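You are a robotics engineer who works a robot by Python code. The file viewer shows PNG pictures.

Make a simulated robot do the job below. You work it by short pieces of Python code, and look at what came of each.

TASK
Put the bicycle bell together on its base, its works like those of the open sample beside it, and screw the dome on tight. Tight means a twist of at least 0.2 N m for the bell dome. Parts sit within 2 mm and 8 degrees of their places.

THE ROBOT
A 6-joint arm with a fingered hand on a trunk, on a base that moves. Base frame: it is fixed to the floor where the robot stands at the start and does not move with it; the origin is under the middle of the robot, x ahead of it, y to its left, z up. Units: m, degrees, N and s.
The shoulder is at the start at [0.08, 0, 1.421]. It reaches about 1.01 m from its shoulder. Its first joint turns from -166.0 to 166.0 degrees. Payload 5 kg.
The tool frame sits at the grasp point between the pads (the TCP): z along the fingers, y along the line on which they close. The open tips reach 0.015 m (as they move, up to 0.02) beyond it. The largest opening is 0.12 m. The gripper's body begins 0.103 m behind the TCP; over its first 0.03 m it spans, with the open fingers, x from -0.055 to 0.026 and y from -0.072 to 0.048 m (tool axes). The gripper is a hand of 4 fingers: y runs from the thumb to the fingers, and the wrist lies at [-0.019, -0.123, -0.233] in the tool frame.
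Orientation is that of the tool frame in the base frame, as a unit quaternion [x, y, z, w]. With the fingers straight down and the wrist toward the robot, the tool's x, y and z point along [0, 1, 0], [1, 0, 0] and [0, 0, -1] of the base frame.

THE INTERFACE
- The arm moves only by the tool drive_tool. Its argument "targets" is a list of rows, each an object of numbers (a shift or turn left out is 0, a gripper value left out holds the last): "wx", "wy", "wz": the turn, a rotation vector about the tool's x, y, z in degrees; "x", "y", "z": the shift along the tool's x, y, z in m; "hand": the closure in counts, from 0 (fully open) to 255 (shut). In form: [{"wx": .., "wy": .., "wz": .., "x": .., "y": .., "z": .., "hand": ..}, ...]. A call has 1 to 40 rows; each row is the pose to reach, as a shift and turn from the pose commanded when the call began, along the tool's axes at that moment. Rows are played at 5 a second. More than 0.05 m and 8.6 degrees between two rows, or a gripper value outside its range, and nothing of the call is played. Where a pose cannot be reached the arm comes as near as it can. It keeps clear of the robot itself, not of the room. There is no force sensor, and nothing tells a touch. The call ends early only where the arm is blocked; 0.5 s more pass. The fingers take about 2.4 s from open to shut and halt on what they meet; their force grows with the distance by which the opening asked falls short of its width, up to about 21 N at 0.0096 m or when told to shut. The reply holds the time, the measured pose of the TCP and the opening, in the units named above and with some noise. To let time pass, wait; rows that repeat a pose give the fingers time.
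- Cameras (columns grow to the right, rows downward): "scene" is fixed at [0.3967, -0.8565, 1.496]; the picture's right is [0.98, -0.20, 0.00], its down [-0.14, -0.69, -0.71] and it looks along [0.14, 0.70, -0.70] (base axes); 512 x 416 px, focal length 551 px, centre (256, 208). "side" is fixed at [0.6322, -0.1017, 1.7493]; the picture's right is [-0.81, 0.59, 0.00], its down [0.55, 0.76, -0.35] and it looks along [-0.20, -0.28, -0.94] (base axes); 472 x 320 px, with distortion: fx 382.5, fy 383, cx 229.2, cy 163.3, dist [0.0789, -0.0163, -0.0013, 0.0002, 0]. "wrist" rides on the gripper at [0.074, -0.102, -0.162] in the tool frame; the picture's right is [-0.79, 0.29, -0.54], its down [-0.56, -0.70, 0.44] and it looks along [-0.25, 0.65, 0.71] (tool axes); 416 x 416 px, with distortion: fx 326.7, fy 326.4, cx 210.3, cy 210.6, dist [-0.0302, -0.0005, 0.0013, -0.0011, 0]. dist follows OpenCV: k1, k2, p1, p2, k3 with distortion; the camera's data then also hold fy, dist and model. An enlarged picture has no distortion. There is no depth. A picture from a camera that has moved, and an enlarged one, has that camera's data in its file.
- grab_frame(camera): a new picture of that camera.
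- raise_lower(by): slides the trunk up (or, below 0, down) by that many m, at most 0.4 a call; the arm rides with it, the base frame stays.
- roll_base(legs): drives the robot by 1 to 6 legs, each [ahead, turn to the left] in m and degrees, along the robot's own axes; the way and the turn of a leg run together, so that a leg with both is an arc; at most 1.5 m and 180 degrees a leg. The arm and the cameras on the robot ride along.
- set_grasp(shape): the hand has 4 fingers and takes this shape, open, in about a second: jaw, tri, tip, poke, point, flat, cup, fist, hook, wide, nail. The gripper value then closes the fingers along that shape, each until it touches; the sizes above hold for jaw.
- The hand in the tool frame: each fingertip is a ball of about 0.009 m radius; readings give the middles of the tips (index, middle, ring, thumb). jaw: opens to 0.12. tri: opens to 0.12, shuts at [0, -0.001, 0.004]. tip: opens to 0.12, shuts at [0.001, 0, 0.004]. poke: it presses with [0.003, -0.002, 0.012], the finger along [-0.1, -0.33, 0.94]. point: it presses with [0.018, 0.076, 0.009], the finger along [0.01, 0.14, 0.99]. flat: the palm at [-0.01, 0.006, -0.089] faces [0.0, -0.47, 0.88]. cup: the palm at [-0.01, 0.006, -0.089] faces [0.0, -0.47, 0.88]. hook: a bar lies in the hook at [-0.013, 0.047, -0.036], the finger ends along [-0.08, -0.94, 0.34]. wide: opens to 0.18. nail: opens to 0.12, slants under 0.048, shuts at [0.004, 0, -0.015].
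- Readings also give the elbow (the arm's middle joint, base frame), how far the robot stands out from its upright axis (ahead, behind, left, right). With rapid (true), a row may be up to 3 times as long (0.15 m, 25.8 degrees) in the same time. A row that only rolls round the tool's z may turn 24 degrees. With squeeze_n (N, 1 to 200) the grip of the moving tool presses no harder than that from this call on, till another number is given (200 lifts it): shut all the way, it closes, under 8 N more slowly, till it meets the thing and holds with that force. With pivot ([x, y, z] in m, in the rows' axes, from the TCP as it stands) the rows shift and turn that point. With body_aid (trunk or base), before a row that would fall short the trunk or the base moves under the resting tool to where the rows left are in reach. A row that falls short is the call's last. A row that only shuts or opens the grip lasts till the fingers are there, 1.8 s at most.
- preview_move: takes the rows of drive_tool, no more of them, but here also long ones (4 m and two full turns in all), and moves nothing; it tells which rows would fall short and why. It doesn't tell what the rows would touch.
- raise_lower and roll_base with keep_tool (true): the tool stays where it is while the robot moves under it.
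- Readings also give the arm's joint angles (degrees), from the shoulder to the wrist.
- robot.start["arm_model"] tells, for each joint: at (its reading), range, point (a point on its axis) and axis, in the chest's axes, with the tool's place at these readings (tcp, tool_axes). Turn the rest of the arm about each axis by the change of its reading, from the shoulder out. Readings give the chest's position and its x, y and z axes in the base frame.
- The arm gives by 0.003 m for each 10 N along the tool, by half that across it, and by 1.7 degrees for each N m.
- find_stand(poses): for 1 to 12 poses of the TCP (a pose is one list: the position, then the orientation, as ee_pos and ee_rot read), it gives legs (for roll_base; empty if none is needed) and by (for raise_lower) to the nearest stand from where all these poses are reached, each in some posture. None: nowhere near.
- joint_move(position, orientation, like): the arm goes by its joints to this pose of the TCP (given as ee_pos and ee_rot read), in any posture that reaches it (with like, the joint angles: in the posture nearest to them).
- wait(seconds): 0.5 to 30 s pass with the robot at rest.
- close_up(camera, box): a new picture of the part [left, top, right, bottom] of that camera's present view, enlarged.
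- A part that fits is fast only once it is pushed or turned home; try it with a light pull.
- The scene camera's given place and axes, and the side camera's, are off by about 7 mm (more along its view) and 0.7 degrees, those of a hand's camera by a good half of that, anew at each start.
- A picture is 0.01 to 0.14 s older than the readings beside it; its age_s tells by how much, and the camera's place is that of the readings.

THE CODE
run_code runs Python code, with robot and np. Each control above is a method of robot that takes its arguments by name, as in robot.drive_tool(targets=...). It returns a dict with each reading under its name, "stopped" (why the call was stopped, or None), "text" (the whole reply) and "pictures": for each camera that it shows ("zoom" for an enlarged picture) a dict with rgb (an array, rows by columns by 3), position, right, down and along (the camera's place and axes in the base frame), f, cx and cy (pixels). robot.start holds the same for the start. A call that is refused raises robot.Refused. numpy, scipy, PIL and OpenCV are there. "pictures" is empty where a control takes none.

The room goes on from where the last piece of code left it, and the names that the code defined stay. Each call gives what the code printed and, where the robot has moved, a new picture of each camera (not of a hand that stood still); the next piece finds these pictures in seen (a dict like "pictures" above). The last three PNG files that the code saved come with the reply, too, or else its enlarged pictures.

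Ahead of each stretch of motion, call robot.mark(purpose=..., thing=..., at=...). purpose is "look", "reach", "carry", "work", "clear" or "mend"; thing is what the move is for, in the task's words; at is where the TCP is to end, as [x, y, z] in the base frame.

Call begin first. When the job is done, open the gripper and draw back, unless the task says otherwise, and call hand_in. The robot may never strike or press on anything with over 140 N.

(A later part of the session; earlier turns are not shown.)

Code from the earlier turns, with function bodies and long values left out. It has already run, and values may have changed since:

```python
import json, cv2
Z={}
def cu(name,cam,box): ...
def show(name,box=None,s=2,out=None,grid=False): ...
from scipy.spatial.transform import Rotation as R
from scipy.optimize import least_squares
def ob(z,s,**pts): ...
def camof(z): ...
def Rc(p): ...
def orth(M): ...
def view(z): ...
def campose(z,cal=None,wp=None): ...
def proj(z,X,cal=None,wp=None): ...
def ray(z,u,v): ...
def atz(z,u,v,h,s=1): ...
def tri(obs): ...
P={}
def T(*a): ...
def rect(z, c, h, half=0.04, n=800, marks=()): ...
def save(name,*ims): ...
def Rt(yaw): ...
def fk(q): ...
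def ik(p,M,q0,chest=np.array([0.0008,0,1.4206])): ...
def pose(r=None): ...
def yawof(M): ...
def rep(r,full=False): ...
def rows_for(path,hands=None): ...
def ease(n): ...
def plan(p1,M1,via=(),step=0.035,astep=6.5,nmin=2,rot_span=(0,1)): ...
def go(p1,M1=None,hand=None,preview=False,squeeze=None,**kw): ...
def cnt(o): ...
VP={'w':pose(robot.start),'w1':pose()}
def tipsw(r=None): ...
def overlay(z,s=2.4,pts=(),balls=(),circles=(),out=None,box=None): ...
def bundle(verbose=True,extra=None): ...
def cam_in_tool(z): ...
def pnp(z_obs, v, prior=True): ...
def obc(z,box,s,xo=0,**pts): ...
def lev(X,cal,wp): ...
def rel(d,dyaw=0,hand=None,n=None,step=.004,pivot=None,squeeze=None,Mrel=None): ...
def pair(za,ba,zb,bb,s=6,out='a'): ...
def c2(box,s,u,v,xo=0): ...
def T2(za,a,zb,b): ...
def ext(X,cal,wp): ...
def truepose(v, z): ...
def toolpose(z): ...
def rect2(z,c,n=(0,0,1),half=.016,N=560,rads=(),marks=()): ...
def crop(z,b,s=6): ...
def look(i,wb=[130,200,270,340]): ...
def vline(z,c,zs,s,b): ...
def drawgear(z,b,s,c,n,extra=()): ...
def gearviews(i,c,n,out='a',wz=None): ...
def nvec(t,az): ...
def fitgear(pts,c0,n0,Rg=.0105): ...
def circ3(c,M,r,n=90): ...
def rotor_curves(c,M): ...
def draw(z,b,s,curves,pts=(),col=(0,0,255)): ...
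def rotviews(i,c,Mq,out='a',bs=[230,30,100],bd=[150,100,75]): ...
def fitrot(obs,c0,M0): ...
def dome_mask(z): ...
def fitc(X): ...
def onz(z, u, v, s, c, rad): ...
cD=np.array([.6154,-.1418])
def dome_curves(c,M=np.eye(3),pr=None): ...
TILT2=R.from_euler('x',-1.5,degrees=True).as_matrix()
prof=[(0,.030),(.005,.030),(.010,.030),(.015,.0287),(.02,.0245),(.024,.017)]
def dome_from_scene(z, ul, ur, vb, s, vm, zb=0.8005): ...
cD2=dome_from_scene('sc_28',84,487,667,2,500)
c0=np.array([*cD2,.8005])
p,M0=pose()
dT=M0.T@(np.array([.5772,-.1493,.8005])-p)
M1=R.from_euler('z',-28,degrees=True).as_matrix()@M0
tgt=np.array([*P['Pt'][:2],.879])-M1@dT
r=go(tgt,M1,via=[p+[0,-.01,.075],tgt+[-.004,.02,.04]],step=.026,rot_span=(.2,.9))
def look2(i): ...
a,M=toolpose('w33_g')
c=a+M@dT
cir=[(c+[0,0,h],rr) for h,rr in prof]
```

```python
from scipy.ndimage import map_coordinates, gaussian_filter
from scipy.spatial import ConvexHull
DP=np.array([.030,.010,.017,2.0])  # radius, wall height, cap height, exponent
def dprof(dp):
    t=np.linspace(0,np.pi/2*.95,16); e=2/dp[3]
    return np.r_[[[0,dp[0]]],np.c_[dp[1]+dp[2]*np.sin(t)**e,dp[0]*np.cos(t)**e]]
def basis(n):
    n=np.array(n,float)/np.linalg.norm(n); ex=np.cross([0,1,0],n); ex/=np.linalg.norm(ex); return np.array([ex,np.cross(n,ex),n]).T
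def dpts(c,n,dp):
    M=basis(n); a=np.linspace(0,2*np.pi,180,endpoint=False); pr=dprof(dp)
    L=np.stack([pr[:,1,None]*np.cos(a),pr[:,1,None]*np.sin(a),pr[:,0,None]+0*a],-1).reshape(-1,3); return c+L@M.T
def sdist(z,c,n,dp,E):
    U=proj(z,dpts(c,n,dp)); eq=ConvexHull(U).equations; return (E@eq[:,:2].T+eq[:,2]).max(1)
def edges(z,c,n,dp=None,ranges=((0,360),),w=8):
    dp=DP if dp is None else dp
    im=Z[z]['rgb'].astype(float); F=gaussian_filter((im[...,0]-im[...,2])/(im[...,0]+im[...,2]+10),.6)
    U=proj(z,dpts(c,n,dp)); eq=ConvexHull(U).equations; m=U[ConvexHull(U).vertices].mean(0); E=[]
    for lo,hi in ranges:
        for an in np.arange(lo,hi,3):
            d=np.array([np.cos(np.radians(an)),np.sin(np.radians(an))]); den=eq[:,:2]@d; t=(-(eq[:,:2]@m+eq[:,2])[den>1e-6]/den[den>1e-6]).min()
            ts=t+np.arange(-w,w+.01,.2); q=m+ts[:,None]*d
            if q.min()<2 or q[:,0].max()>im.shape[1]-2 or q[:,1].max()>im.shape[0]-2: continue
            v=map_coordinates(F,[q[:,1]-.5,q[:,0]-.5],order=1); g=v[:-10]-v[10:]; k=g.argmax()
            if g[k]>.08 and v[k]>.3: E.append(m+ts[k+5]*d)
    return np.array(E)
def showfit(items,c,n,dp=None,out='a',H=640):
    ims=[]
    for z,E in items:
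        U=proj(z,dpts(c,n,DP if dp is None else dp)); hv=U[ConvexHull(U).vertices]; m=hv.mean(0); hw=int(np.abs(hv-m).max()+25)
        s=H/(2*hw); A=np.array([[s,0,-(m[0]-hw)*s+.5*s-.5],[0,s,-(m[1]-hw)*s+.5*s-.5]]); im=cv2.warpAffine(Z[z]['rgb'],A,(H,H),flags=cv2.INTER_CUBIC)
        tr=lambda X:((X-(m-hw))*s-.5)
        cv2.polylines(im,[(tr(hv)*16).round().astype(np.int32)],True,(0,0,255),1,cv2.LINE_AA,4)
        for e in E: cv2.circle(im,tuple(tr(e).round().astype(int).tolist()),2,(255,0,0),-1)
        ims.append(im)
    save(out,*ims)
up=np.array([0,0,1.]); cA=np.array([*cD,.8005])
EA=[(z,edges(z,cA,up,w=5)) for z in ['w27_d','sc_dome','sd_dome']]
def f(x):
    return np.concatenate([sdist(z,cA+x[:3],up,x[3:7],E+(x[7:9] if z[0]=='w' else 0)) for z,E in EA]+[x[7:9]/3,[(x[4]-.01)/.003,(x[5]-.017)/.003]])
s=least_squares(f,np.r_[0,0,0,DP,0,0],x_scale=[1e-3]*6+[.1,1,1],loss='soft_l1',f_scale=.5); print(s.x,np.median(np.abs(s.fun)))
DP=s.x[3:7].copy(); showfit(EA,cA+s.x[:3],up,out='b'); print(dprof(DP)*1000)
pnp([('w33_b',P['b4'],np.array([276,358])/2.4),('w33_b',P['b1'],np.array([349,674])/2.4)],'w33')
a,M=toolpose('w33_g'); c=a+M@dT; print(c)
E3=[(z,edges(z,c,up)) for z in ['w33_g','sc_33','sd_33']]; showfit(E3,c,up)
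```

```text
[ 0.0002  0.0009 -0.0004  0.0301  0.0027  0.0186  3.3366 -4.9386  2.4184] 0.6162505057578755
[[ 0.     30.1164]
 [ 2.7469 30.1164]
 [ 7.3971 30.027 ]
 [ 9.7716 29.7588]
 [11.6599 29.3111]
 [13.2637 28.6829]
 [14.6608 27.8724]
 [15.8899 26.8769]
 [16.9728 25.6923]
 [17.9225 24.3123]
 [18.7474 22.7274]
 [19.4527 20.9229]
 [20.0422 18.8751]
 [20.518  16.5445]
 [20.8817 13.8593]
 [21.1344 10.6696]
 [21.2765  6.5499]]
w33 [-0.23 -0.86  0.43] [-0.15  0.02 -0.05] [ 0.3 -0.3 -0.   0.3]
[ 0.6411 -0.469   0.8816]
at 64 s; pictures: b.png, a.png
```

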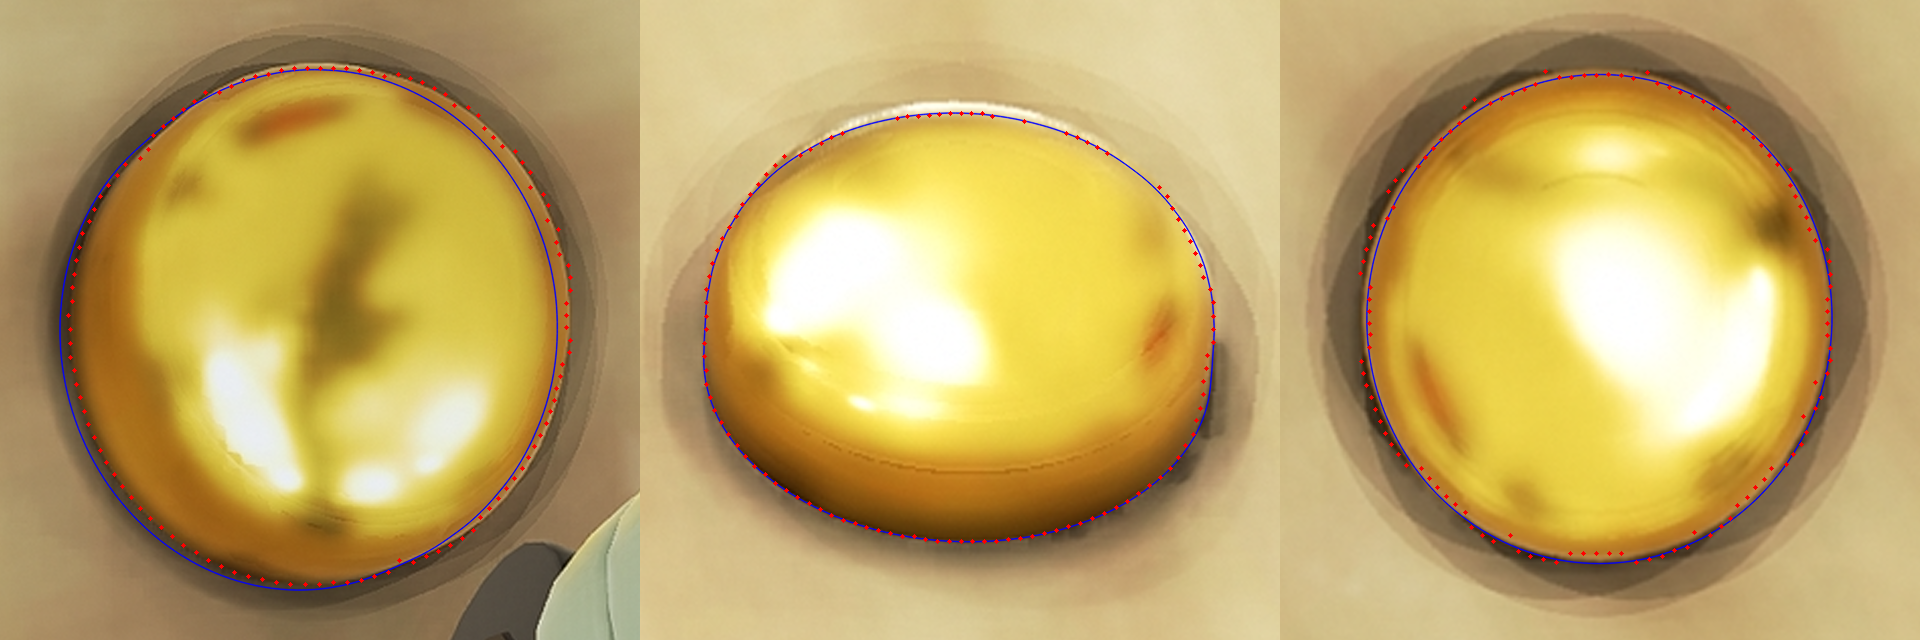

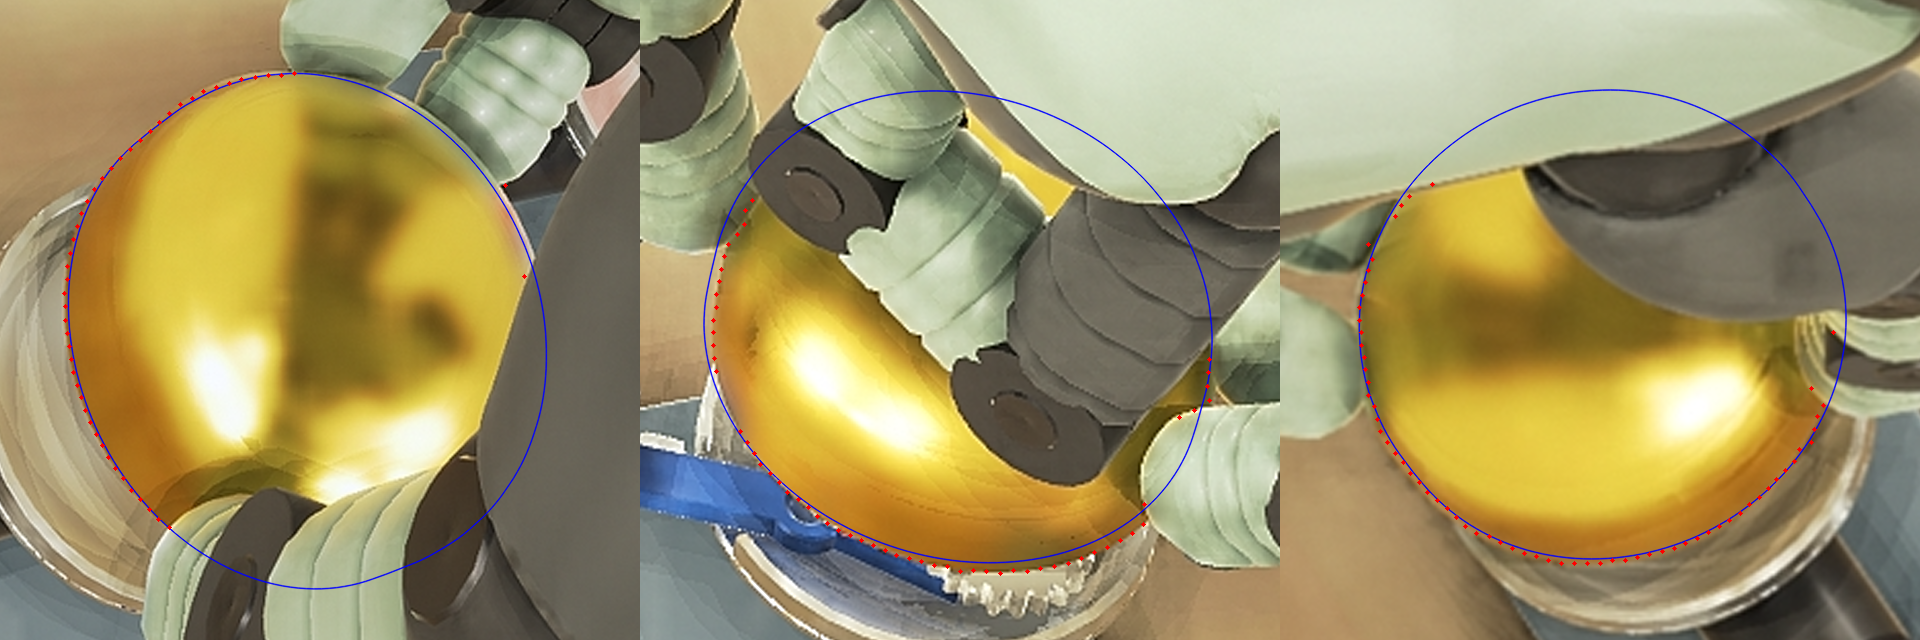

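```python
DP=np.array([.0301,.003,.0205,3.1])
def fitdome(i,c,rg,tilt_sd=1.0,out='a',n0=None):
    n0=up if n0 is None else n0; n=n0; c0=c.copy()
    for it in range(2):
        EE=[(z,edges(z,c,n,ranges=r,w=8 if it==0 else 4)) for z,r in zip([f'w{i}_g',f'sc_{i}',f'sd_{i}'],rg) if r]; EE=[(z,E) for z,E in EE if len(E)>2]
        def f(x):
            return np.concatenate([sdist(z,c0+x[:3],n0+[x[3],x[4],0],DP,E)/(.7 if z[0]=='s' else 1.2) for z,E in EE]+[x[3:5]/np.radians(tilt_sd)*3,x[:3]/.002])
        s=least_squares(f,np.zeros(5),x_scale=[1e-3]*3+[.02]*2,loss='soft_l1'); c=c0+s.x[:3]; n=n0+[s.x[3],s.x[4],0]
    print('dome rim centre',c,'minus post xy',((c-P['Pt'])[:2]*1000).round(2),'tilt',np.degrees(n[:2]).round(1),'rms',np.sqrt(np.mean(s.fun**2)).round(2),[len(E) for z,E in EE])
    showfit(EE,c,n,out=out); return c,n
RG=[[(125,255)],[(55,190)],[(25,185)]]
c33,n33=fitdome(33,c,RG); fitdome(33,c,RG,tilt_sd=10,out='b')
# the base rim as a check of the post's axis
cvs=[circ3(np.array([*P['Pt'][:2],h]),np.eye(3),rr) for h,rr in [(.857,.0297),(.857,.028),(.852,.030)]]
save('c',draw('sc_27',[160,10,250],3.6,cvs),draw('sd_27',[137,47,180],5,cvs))
```

```text
dome rim centre [ 0.6415 -0.4695  0.88  ] minus post xy [-1.33 -1.76] tilt [1.6 0. ] rms 1.12 [44, 41, 54]
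dome rim centre [ 0.6414 -0.4695  0.8799] minus post xy [-1.42 -1.76] tilt [ 2.3 -0.1] rms 1.02 [44, 40, 54]
at 64 s; pictures: a.png, b.png, c.png
```

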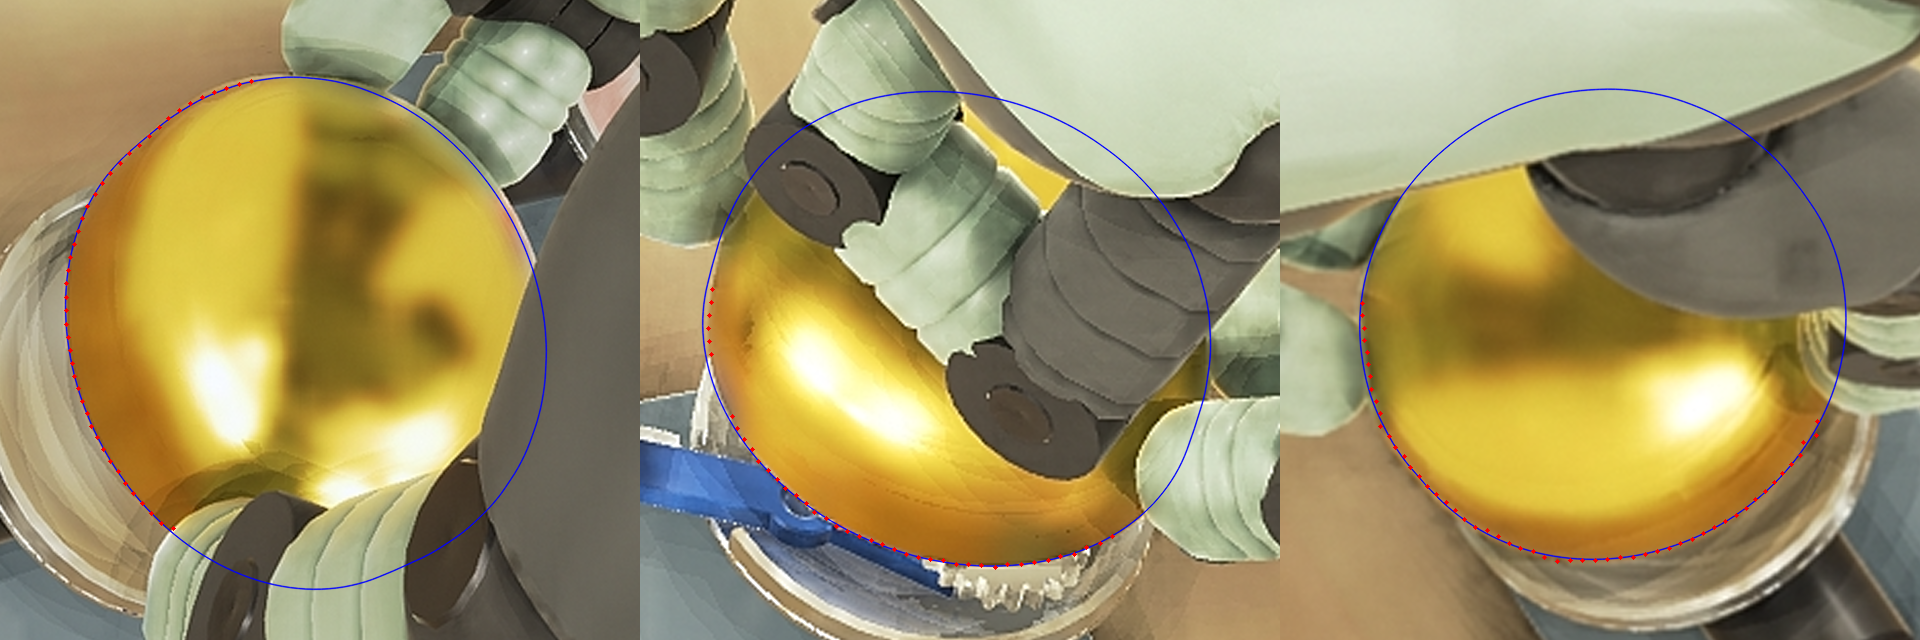

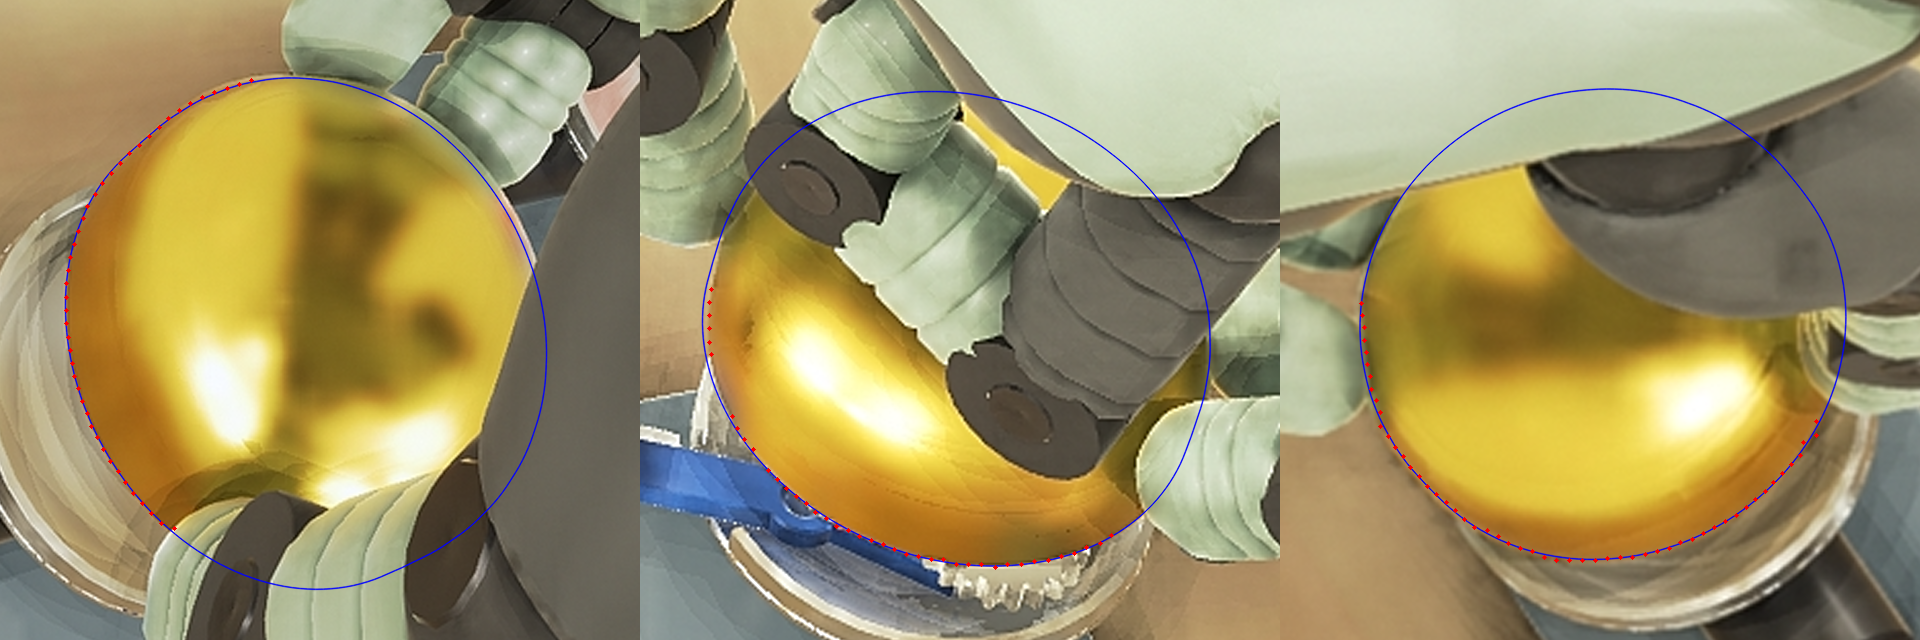

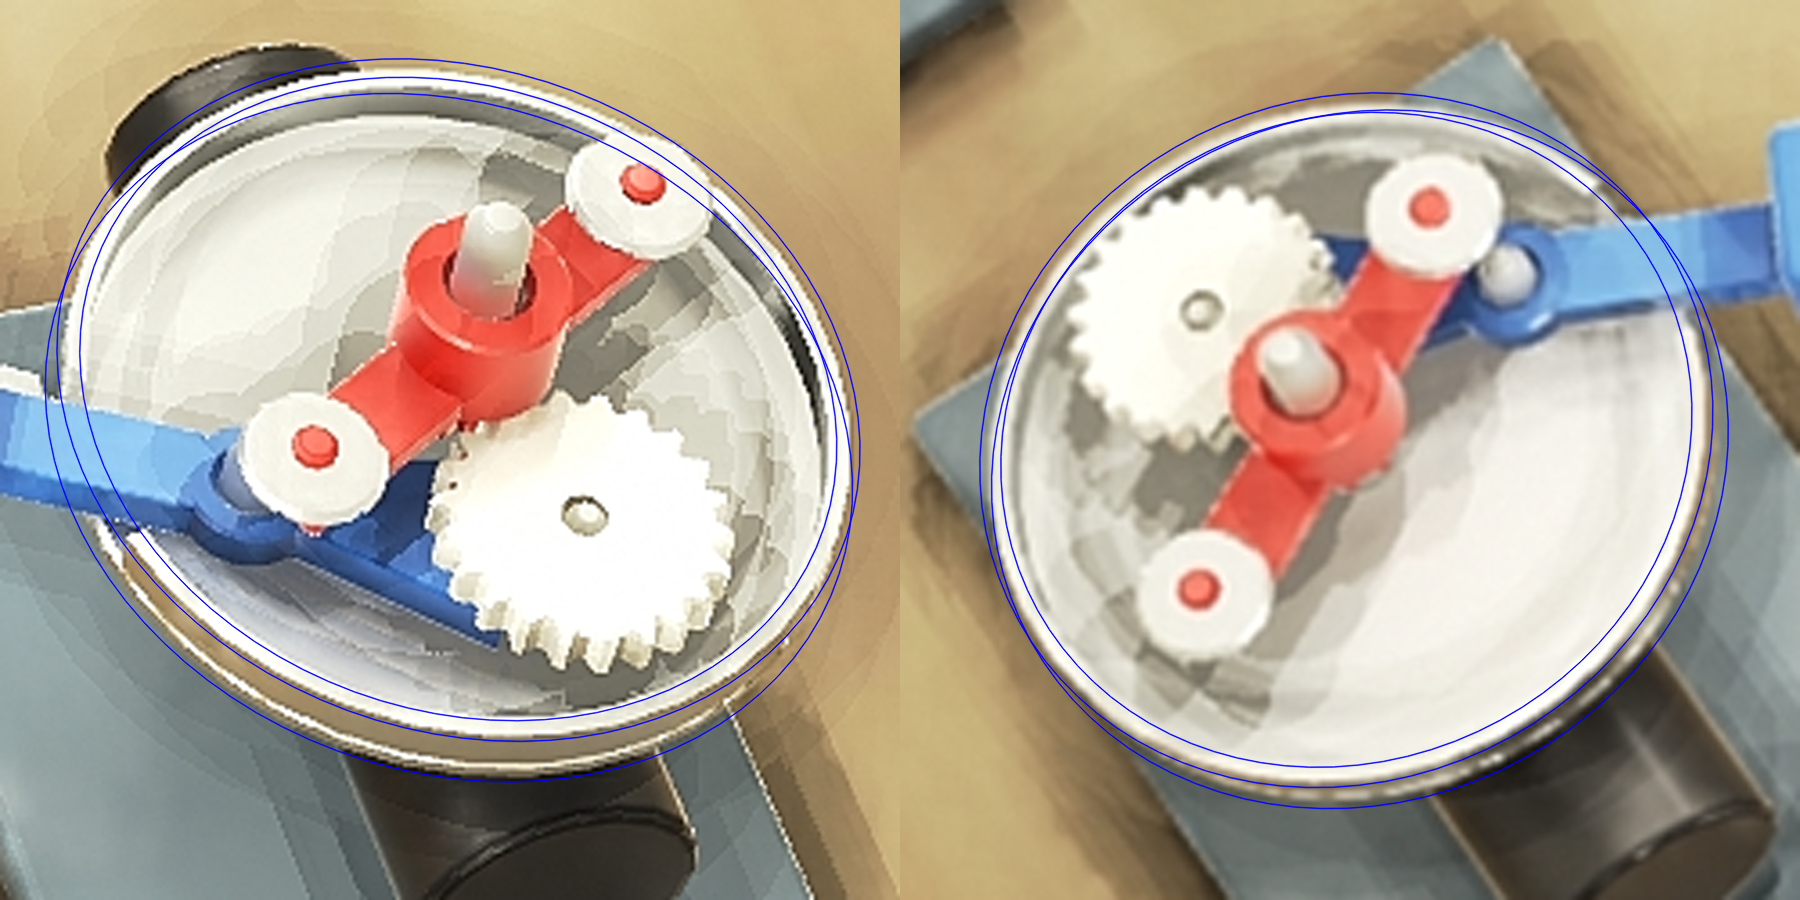

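```python
p,M=pose(); path=[(p+np.array([.0012*f,.0017*f,dz]),M) for f,dz in [(.5,-.0015),(.9,-.004),(1,-.007),(1,-.0095),(1,-.011)]]
r=rep(robot.drive_tool(targets=rows_for(path))); print(r['fingertips'],r['chest position'])
look2(34)
def bolts(i):
    z=f'w{i}_b'; out=[]
    im=Z[z]['rgb'].astype(float)
    for k in ['b1','b4','b3','b2']:
        u=proj(z,P[k],wp={}); x,y=int(u[0]),int(u[1])
        if min(x,y)<32 or max(x,y)>416-32: continue
        w=im[y-30:y+30,x-30:x+30]; br=w.min(2); sat=(w.max(2)-w.min(2)); m=((br>.5*(np.percentile(br,90)+np.percentile(br,35)))&(w[...,0]>w[...,2]-8)&(sat<40)).astype(np.uint8)
        m=cv2.morphologyEx(m,cv2.MORPH_OPEN,np.ones((3,3),np.uint8)); n,l,st,ce=cv2.connectedComponentsWithStats(m)
        if n<2: continue
        j=1+np.argmax(st[1:,4]); pos,C=campose(z); ex=np.pi*(Z[z]['f']*.0044/np.linalg.norm(P[k]-pos))**2
        uv=ce[j]+[x-30+.5,y-30+.5]
        if .7<st[j,4]/ex<1.5 and np.linalg.norm(uv-u)<14: out.append((z,P[k],uv)); print(k,uv*2.4,round(st[j,4]/ex,2))
    if out: pnp(out,f'w{i}')
bolts(34); c34,n34=fitdome(34,c33+[.0012,.0017,-.011],RG); show('w34_b',s=2.4)
```

```text
t 65.7 p [ 0.6432 -0.4676  0.8833] yaw -41.95 zaxis [ 0.0171 -0.0187 -0.9997] open 0.0519 stopped None q [40.9, 40.3, 0.0, 81.7, -0.8, -83.7, 0.7]
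[[0.0114, 0.035, 0.0049], [-0.0106, 0.0364, 0.005], [-0.0336, -0.0051, -0.0781], [-0.0011, -0.0366, 0.0036]] [-0.0004, -0.0006, 1.2519]
b1 [405.9956 667.9205] 1.35
b4 [327.4676 338.3176] 1.14
w34 [ 0.51 -0.74  0.27] [-0.12 -0.08 -0.  ] [-0.2 -0.2  0.4  0. ]
dome rim centre [ 0.643  -0.4674  0.8676] minus post xy [0.2  0.38] tilt [1.8 0.7] rms 1.22 [44, 37, 54]
at 66 s; pictures: scene, wrist, side, a.png, w34_b_v.png
```

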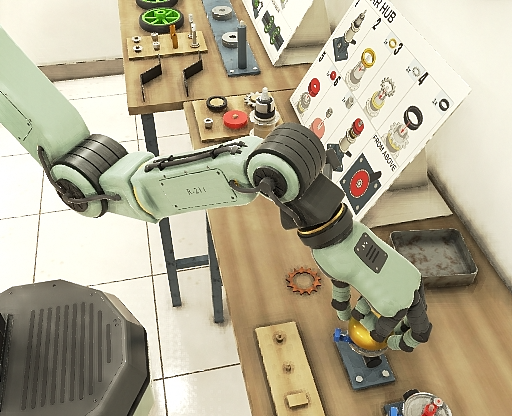

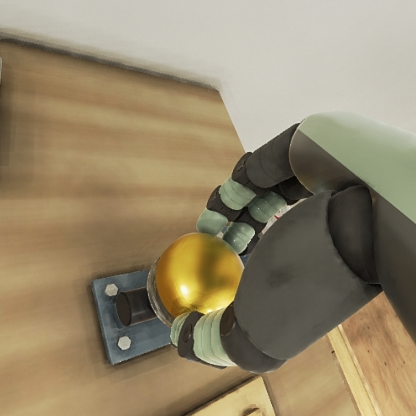

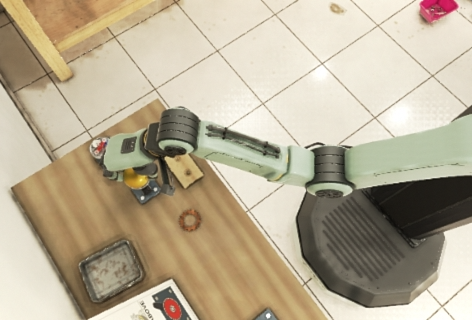

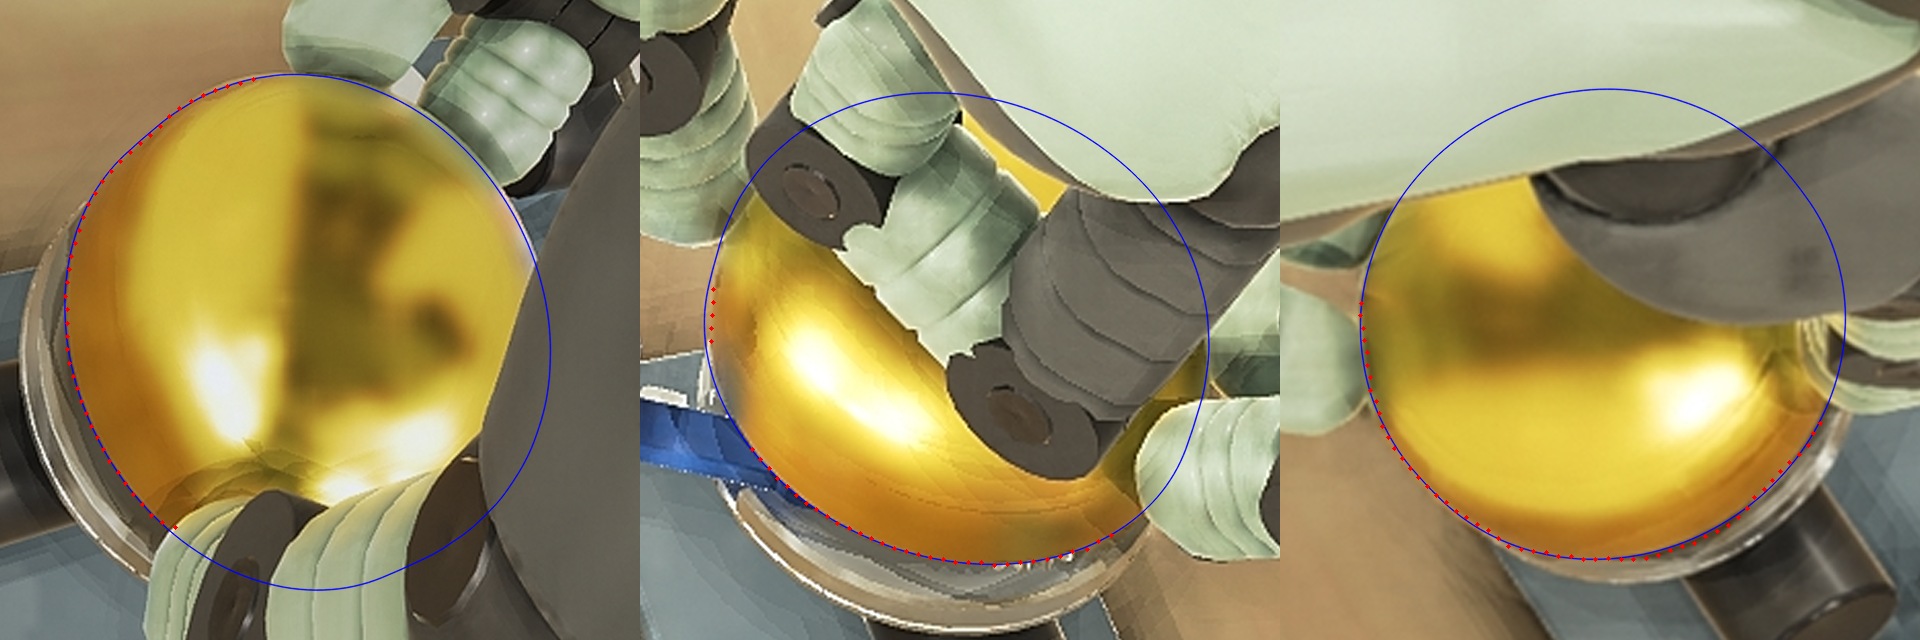

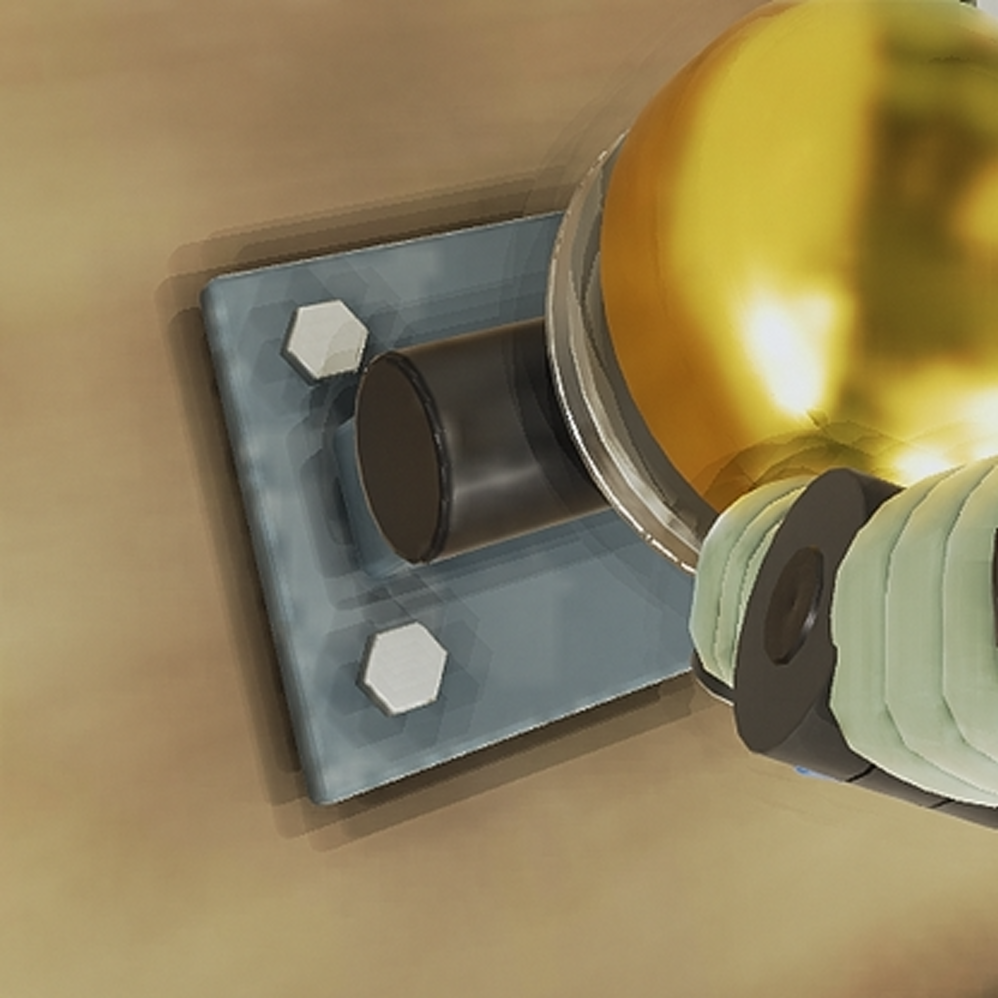

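```python
r=rel([-.0002,-.0003,-.005],step=.0015); print(r['fingertips'],r['chest position'])
look2(35); bolts(35); c35,n35=fitdome(35,c34+[-.0002,-.0003,-.005],RG)
```

```text
t 67.0 p [ 0.6413 -0.4654  0.8811] yaw -41.84 zaxis [ 0.0187 -0.0223 -0.9996] open 0.05 stopped None q [40.9, 40.0, 0.0, 81.6, -0.8, -83.1, 0.7]
[[0.0114, 0.0337, 0.0053], [-0.0126, 0.0351, 0.0053], [-0.0336, -0.0062, -0.0771], [-0.0004, -0.0355, 0.0046]] [-0.0011, -0.0001, 1.252]
b1 [417.5636 664.0217] 1.35
b4 [337.3786 332.8919] 1.16
w35 [-0.41 -0.55 -0.08] [-0.07  0.05 -0.06] [-0.4 -0.3  0.6  0.4]
dome rim centre [ 0.6425 -0.4677  0.8622] minus post xy [-0.29  0.  ] tilt [ 0.8 -0.1] rms 1.2 [43, 36, 54]
at 67 s; pictures: scene, wrist, side, a.png
```

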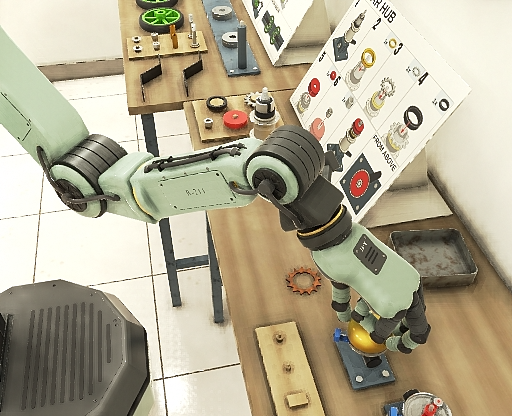

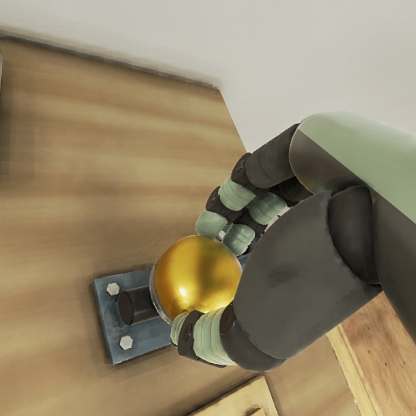

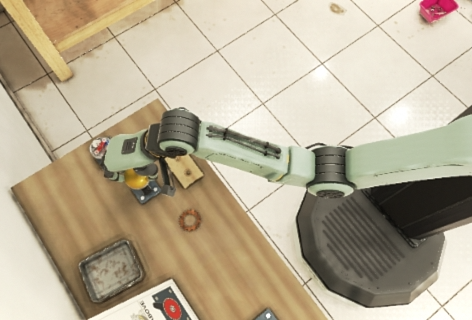

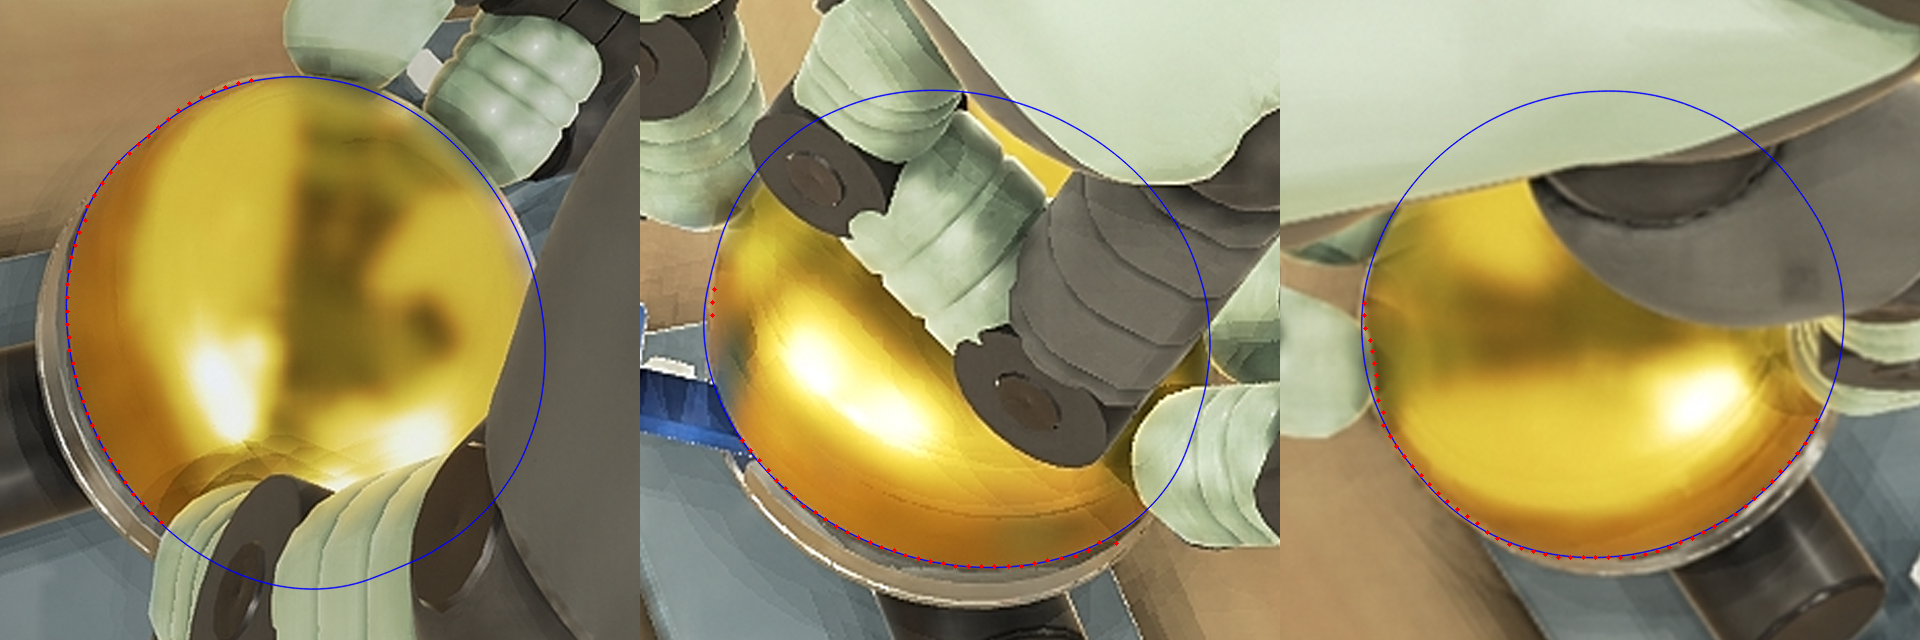

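```python
a,M=toolpose('w35_g'); print(a,M.T@(c35-a))
def turn_path(ang,dz=0,astep=8,piv=None,p0=None,M0=None):
    p,M=pose()
    if p0 is not None: p,M=p0,M0
    pv=p+M@np.array([-.0003,.0006,.0157]) if piv is None else piv
    n=int(np.ceil(abs(ang)/astep*1.13)); t=np.arange(1,n+1)/n; ss=.78*t+.22*(3*t*t-2*t**3); out=[]
    for s in ss:
        Q=R.from_euler('z',ang*s,degrees=True).as_matrix(); out.append((pv+Q@(p-pv)+[0,0,dz*s],Q@M))
    return out
rows=rows_for(turn_path(-88)); print(robot.preview_move(targets=rows)['text'])
robot.mark(purpose='work',thing='bell dome',at=[.6428,-.4677,.880])
r=rep(robot.drive_tool(targets=rows)); print(r['fingertips'],r['chest position'])
look2(36); show('w36_b',s=2.4); show('sc_36',s=2.4)
```

```text
[ 0.6423 -0.4658  0.8821] [-0.0012  0.0009  0.02  ]
every row is in reach
fingertips at the last pose, as now bent (base frame): [[0.631, -0.499, 0.875], [0.612, -0.485, 0.875], [0.624, -0.439, 0.956], [0.667, -0.439, 0.874]]
t 70.0 p [ 0.645  -0.467   0.8801] yaw -130.02 zaxis [-0.0246 -0.0208 -0.9995] open 0.0514 stopped None q [29.2, 64.9, 0.0, 30.8, -39.0, -101.5, 94.7]
[[0.0105, 0.0354, 0.0052], [-0.0119, 0.0367, 0.0048], [-0.0333, -0.0061, -0.072], [-0.0008, -0.0354, 0.0027]] [-0.0007, -0.0005, 1.2519]
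at 70 s; pictures: scene, wrist, side, w36_b_v.png, sc_36_v.png
```

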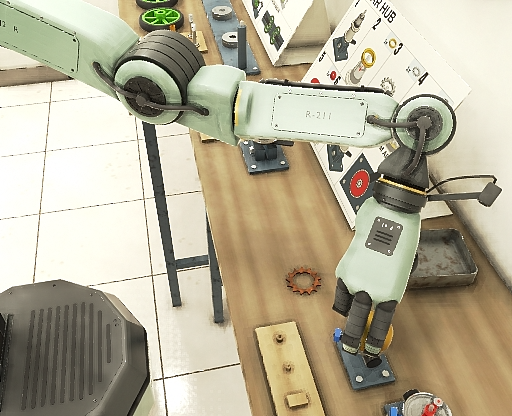

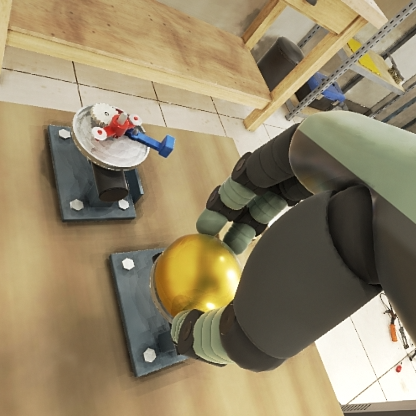

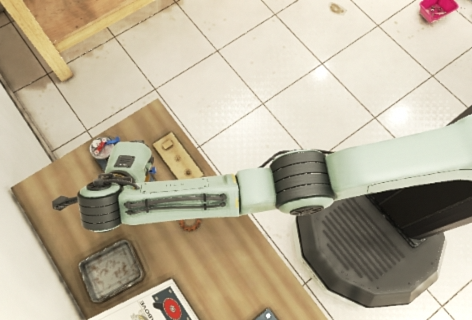

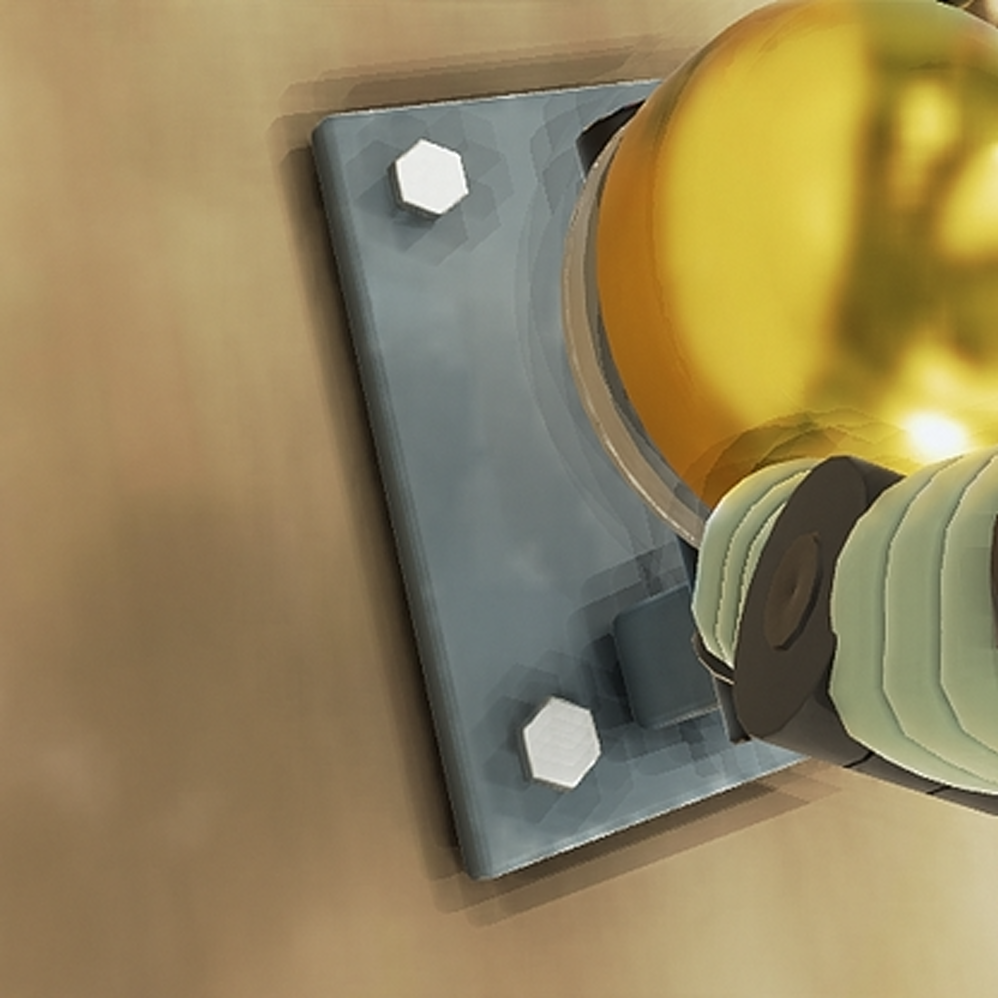

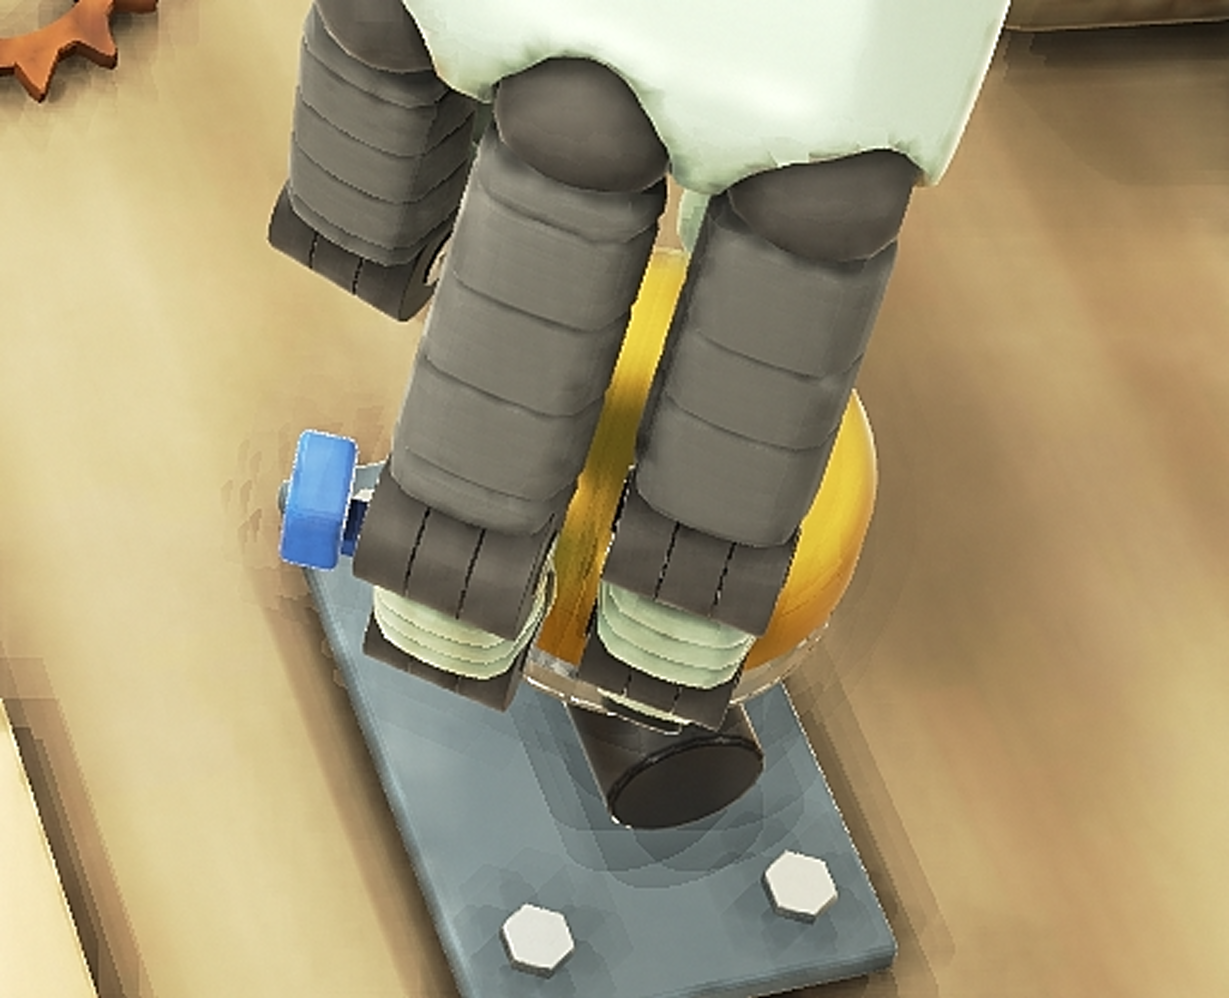

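```python
bolts(36)
def domez(z,rg,h0=.861,w=5):
    c=np.array([*P['Pt'][:2],h0]); E=edges(z,c,up,ranges=rg,w=w)
    if len(E)<3: print(z,'none'); return None,E
    s=least_squares(lambda x:sdist(z,c+[0,0,x[0]],up,DP,E),[0.],x_scale=1e-3,loss='soft_l1',f_scale=.5); print(z,'rim z %.5f'%(h0+s.x[0]),len(E),'rms %.2f'%np.sqrt(np.mean(s.fun**2))); return h0+s.x[0],E
for z,rg in [('w35_g',[(130,190)]),('w36_g',[(130,190)]),('sc_35',[(55,140)]),('sc_35',[(50,62)]),('sc_36',[(35,62)]),('sc_36',[(105,116)]),('sc_35',[(105,116)])]: domez(z,rg)
c36,n36=fitdome(36,c35,[[(125,255)],[(-20,62),(105,116)],None])
```

```text
b4 [562.1235 743.6982] 1.29
b3 [431.6295 177.4249] 1.05
w36 [-0.04  0.85 -0.5 ] [ 0.17 -0.03  0.  ] [ 0.4 -0.3 -0.4  0.7]
w35_g rim z 0.86235 20 rms 0.22
w36_g rim z 0.86181 20 rms 0.56
sc_35 rim z 0.86212 29 rms 0.26
sc_35 rim z 0.86265 4 rms 1.40
sc_36 rim z 0.86211 9 rms 0.61
sc_36 rim z 0.86198 3 rms 0.10
sc_35 rim z 0.86205 4 rms 0.17
dome rim centre [ 0.6424 -0.4678  0.8619] minus post xy [-0.43 -0.12] tilt [ 1.6 -0. ] rms 1.04 [41, 29]
at 70 s; pictures: a.png
```

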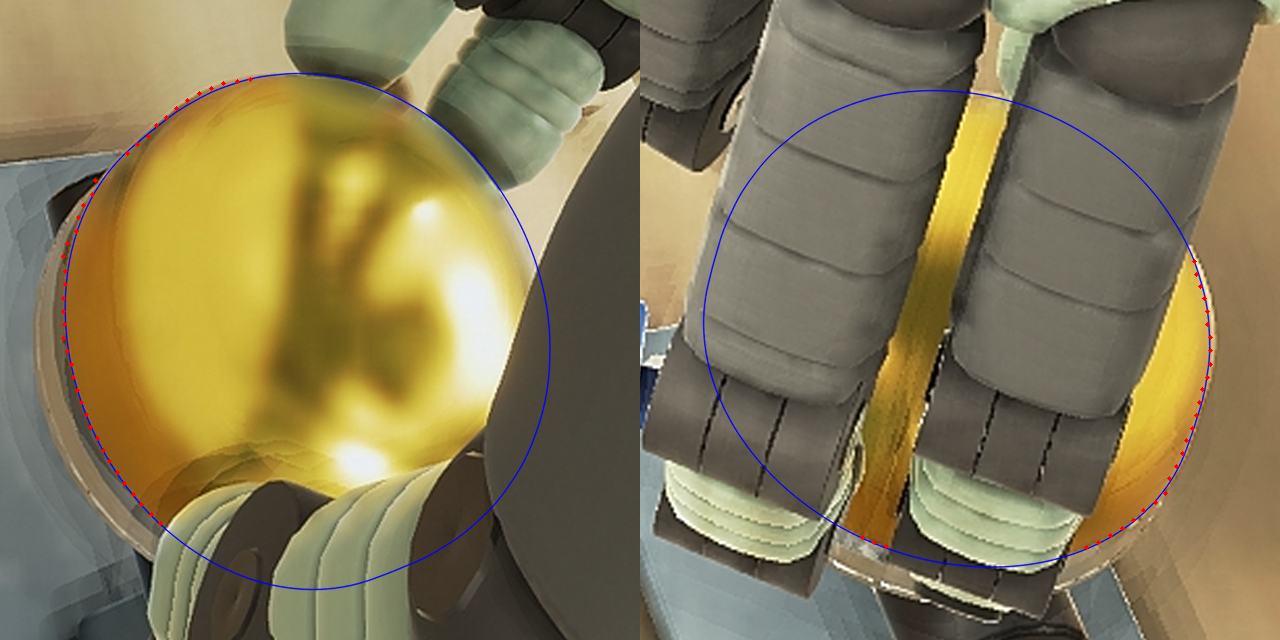

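```python
a34,M34=toolpose('w34_g'); print(a34,VP['w34'][0])
pc=(a34+VP['w34'][0])/2+[-.0002,-.0003,-.005]; Mc=Rt(-42)@TILT2
pc,Mc=turn_path(-88,p0=pc,M0=Mc)[-1]; CMD=[pc,Mc]; print(CMD[0],yawof(Mc))
def drive(path,hands=None,squeeze=None):
    p0,M0=CMD; rows=[]
    for i,(p,M) in enumerate(path):
        d=M0.T@(p-p0); w=np.degrees(R.from_matrix(M0.T@M).as_rotvec())
        row={k:round(float(v),6) for k,v in zip(['x','y','z','wx','wy','wz'],[*d,*w])}
        if hands is not None and hands[i] is not None: row['hand']=float(hands[i])
        rows.append(row)
    a={} if squeeze is None else dict(squeeze_n=squeeze)
    r=robot.drive_tool(targets=rows,**a); CMD[:]=[path[-1][0].copy(),path[-1][1].copy()]; rep(r)
    p,M=pose(); print('  err mm',((p-CMD[0])*1000).round(1),'yaw err %.2f'%(yawof(M)-yawof(CMD[1])),'tips',np.array(r['fingertips'])[[0,1,3]].tolist(),'chest',r['chest position']); return r
AX=np.array([P['Pt'][0],P['Pt'][1],.8825])
def sweep(y0,y1,n,k=.45):
    t=np.arange(1,n+1)/n; return y0+(y1-y0)*((1-k)*t+k*(3*t*t-2*t**3))
r=drive([(pc,Mc),(pc+(AX-pc)*.5,Rt(-130)@R.from_euler('x',-.75,degrees=True).as_matrix()),(AX,Rt(-128))],[cnt(.068)]*3)
if r['opening']>.063:
    r=drive([(AX,Rt(y)) for y in sweep(-128,22,10)])
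look2(37); show('sc_37',s=2.4); show('sd_37',s=2.4)
```

```text
[ 0.6423 -0.4666  0.8837] [ 0.6432 -0.4676  0.8833]
[ 0.644  -0.4677  0.8785] -130.0
t 72.1 p [ 0.6427 -0.4662  0.8826] yaw -128.17 zaxis [-0.0069  0.0045 -1.    ] open 0.0686 stopped None q [29.8, 62.4, 0.0, 37.2, -37.7, -102.9, 90.6]
  err mm [-0.1  1.5  0.1] yaw err -0.17 tips [[0.0109, 0.0429, 0.0051], [-0.0115, 0.0433, 0.0046], [0.0006, -0.044, 0.0028]] chest [-0.0005, -0.0006, 1.2519]
t 74.6 p [ 0.6426 -0.4657  0.8823] yaw 22.27 zaxis [ 0.      0.0072 -1.    ] open 0.0686 stopped None q [49.4, 57.2, 0.0, 47.9, 35.0, -91.7, -66.1]
  err mm [-0.2  2.  -0.2] yaw err 0.27 tips [[0.0109, 0.0429, 0.0051], [-0.0115, 0.0433, 0.0046], [0.0006, -0.044, 0.0028]] chest [-0.0005, -0.0004, 1.2519]
at 75 s; pictures: scene, wrist, side, sc_37_v.png, sd_37_v.png
```

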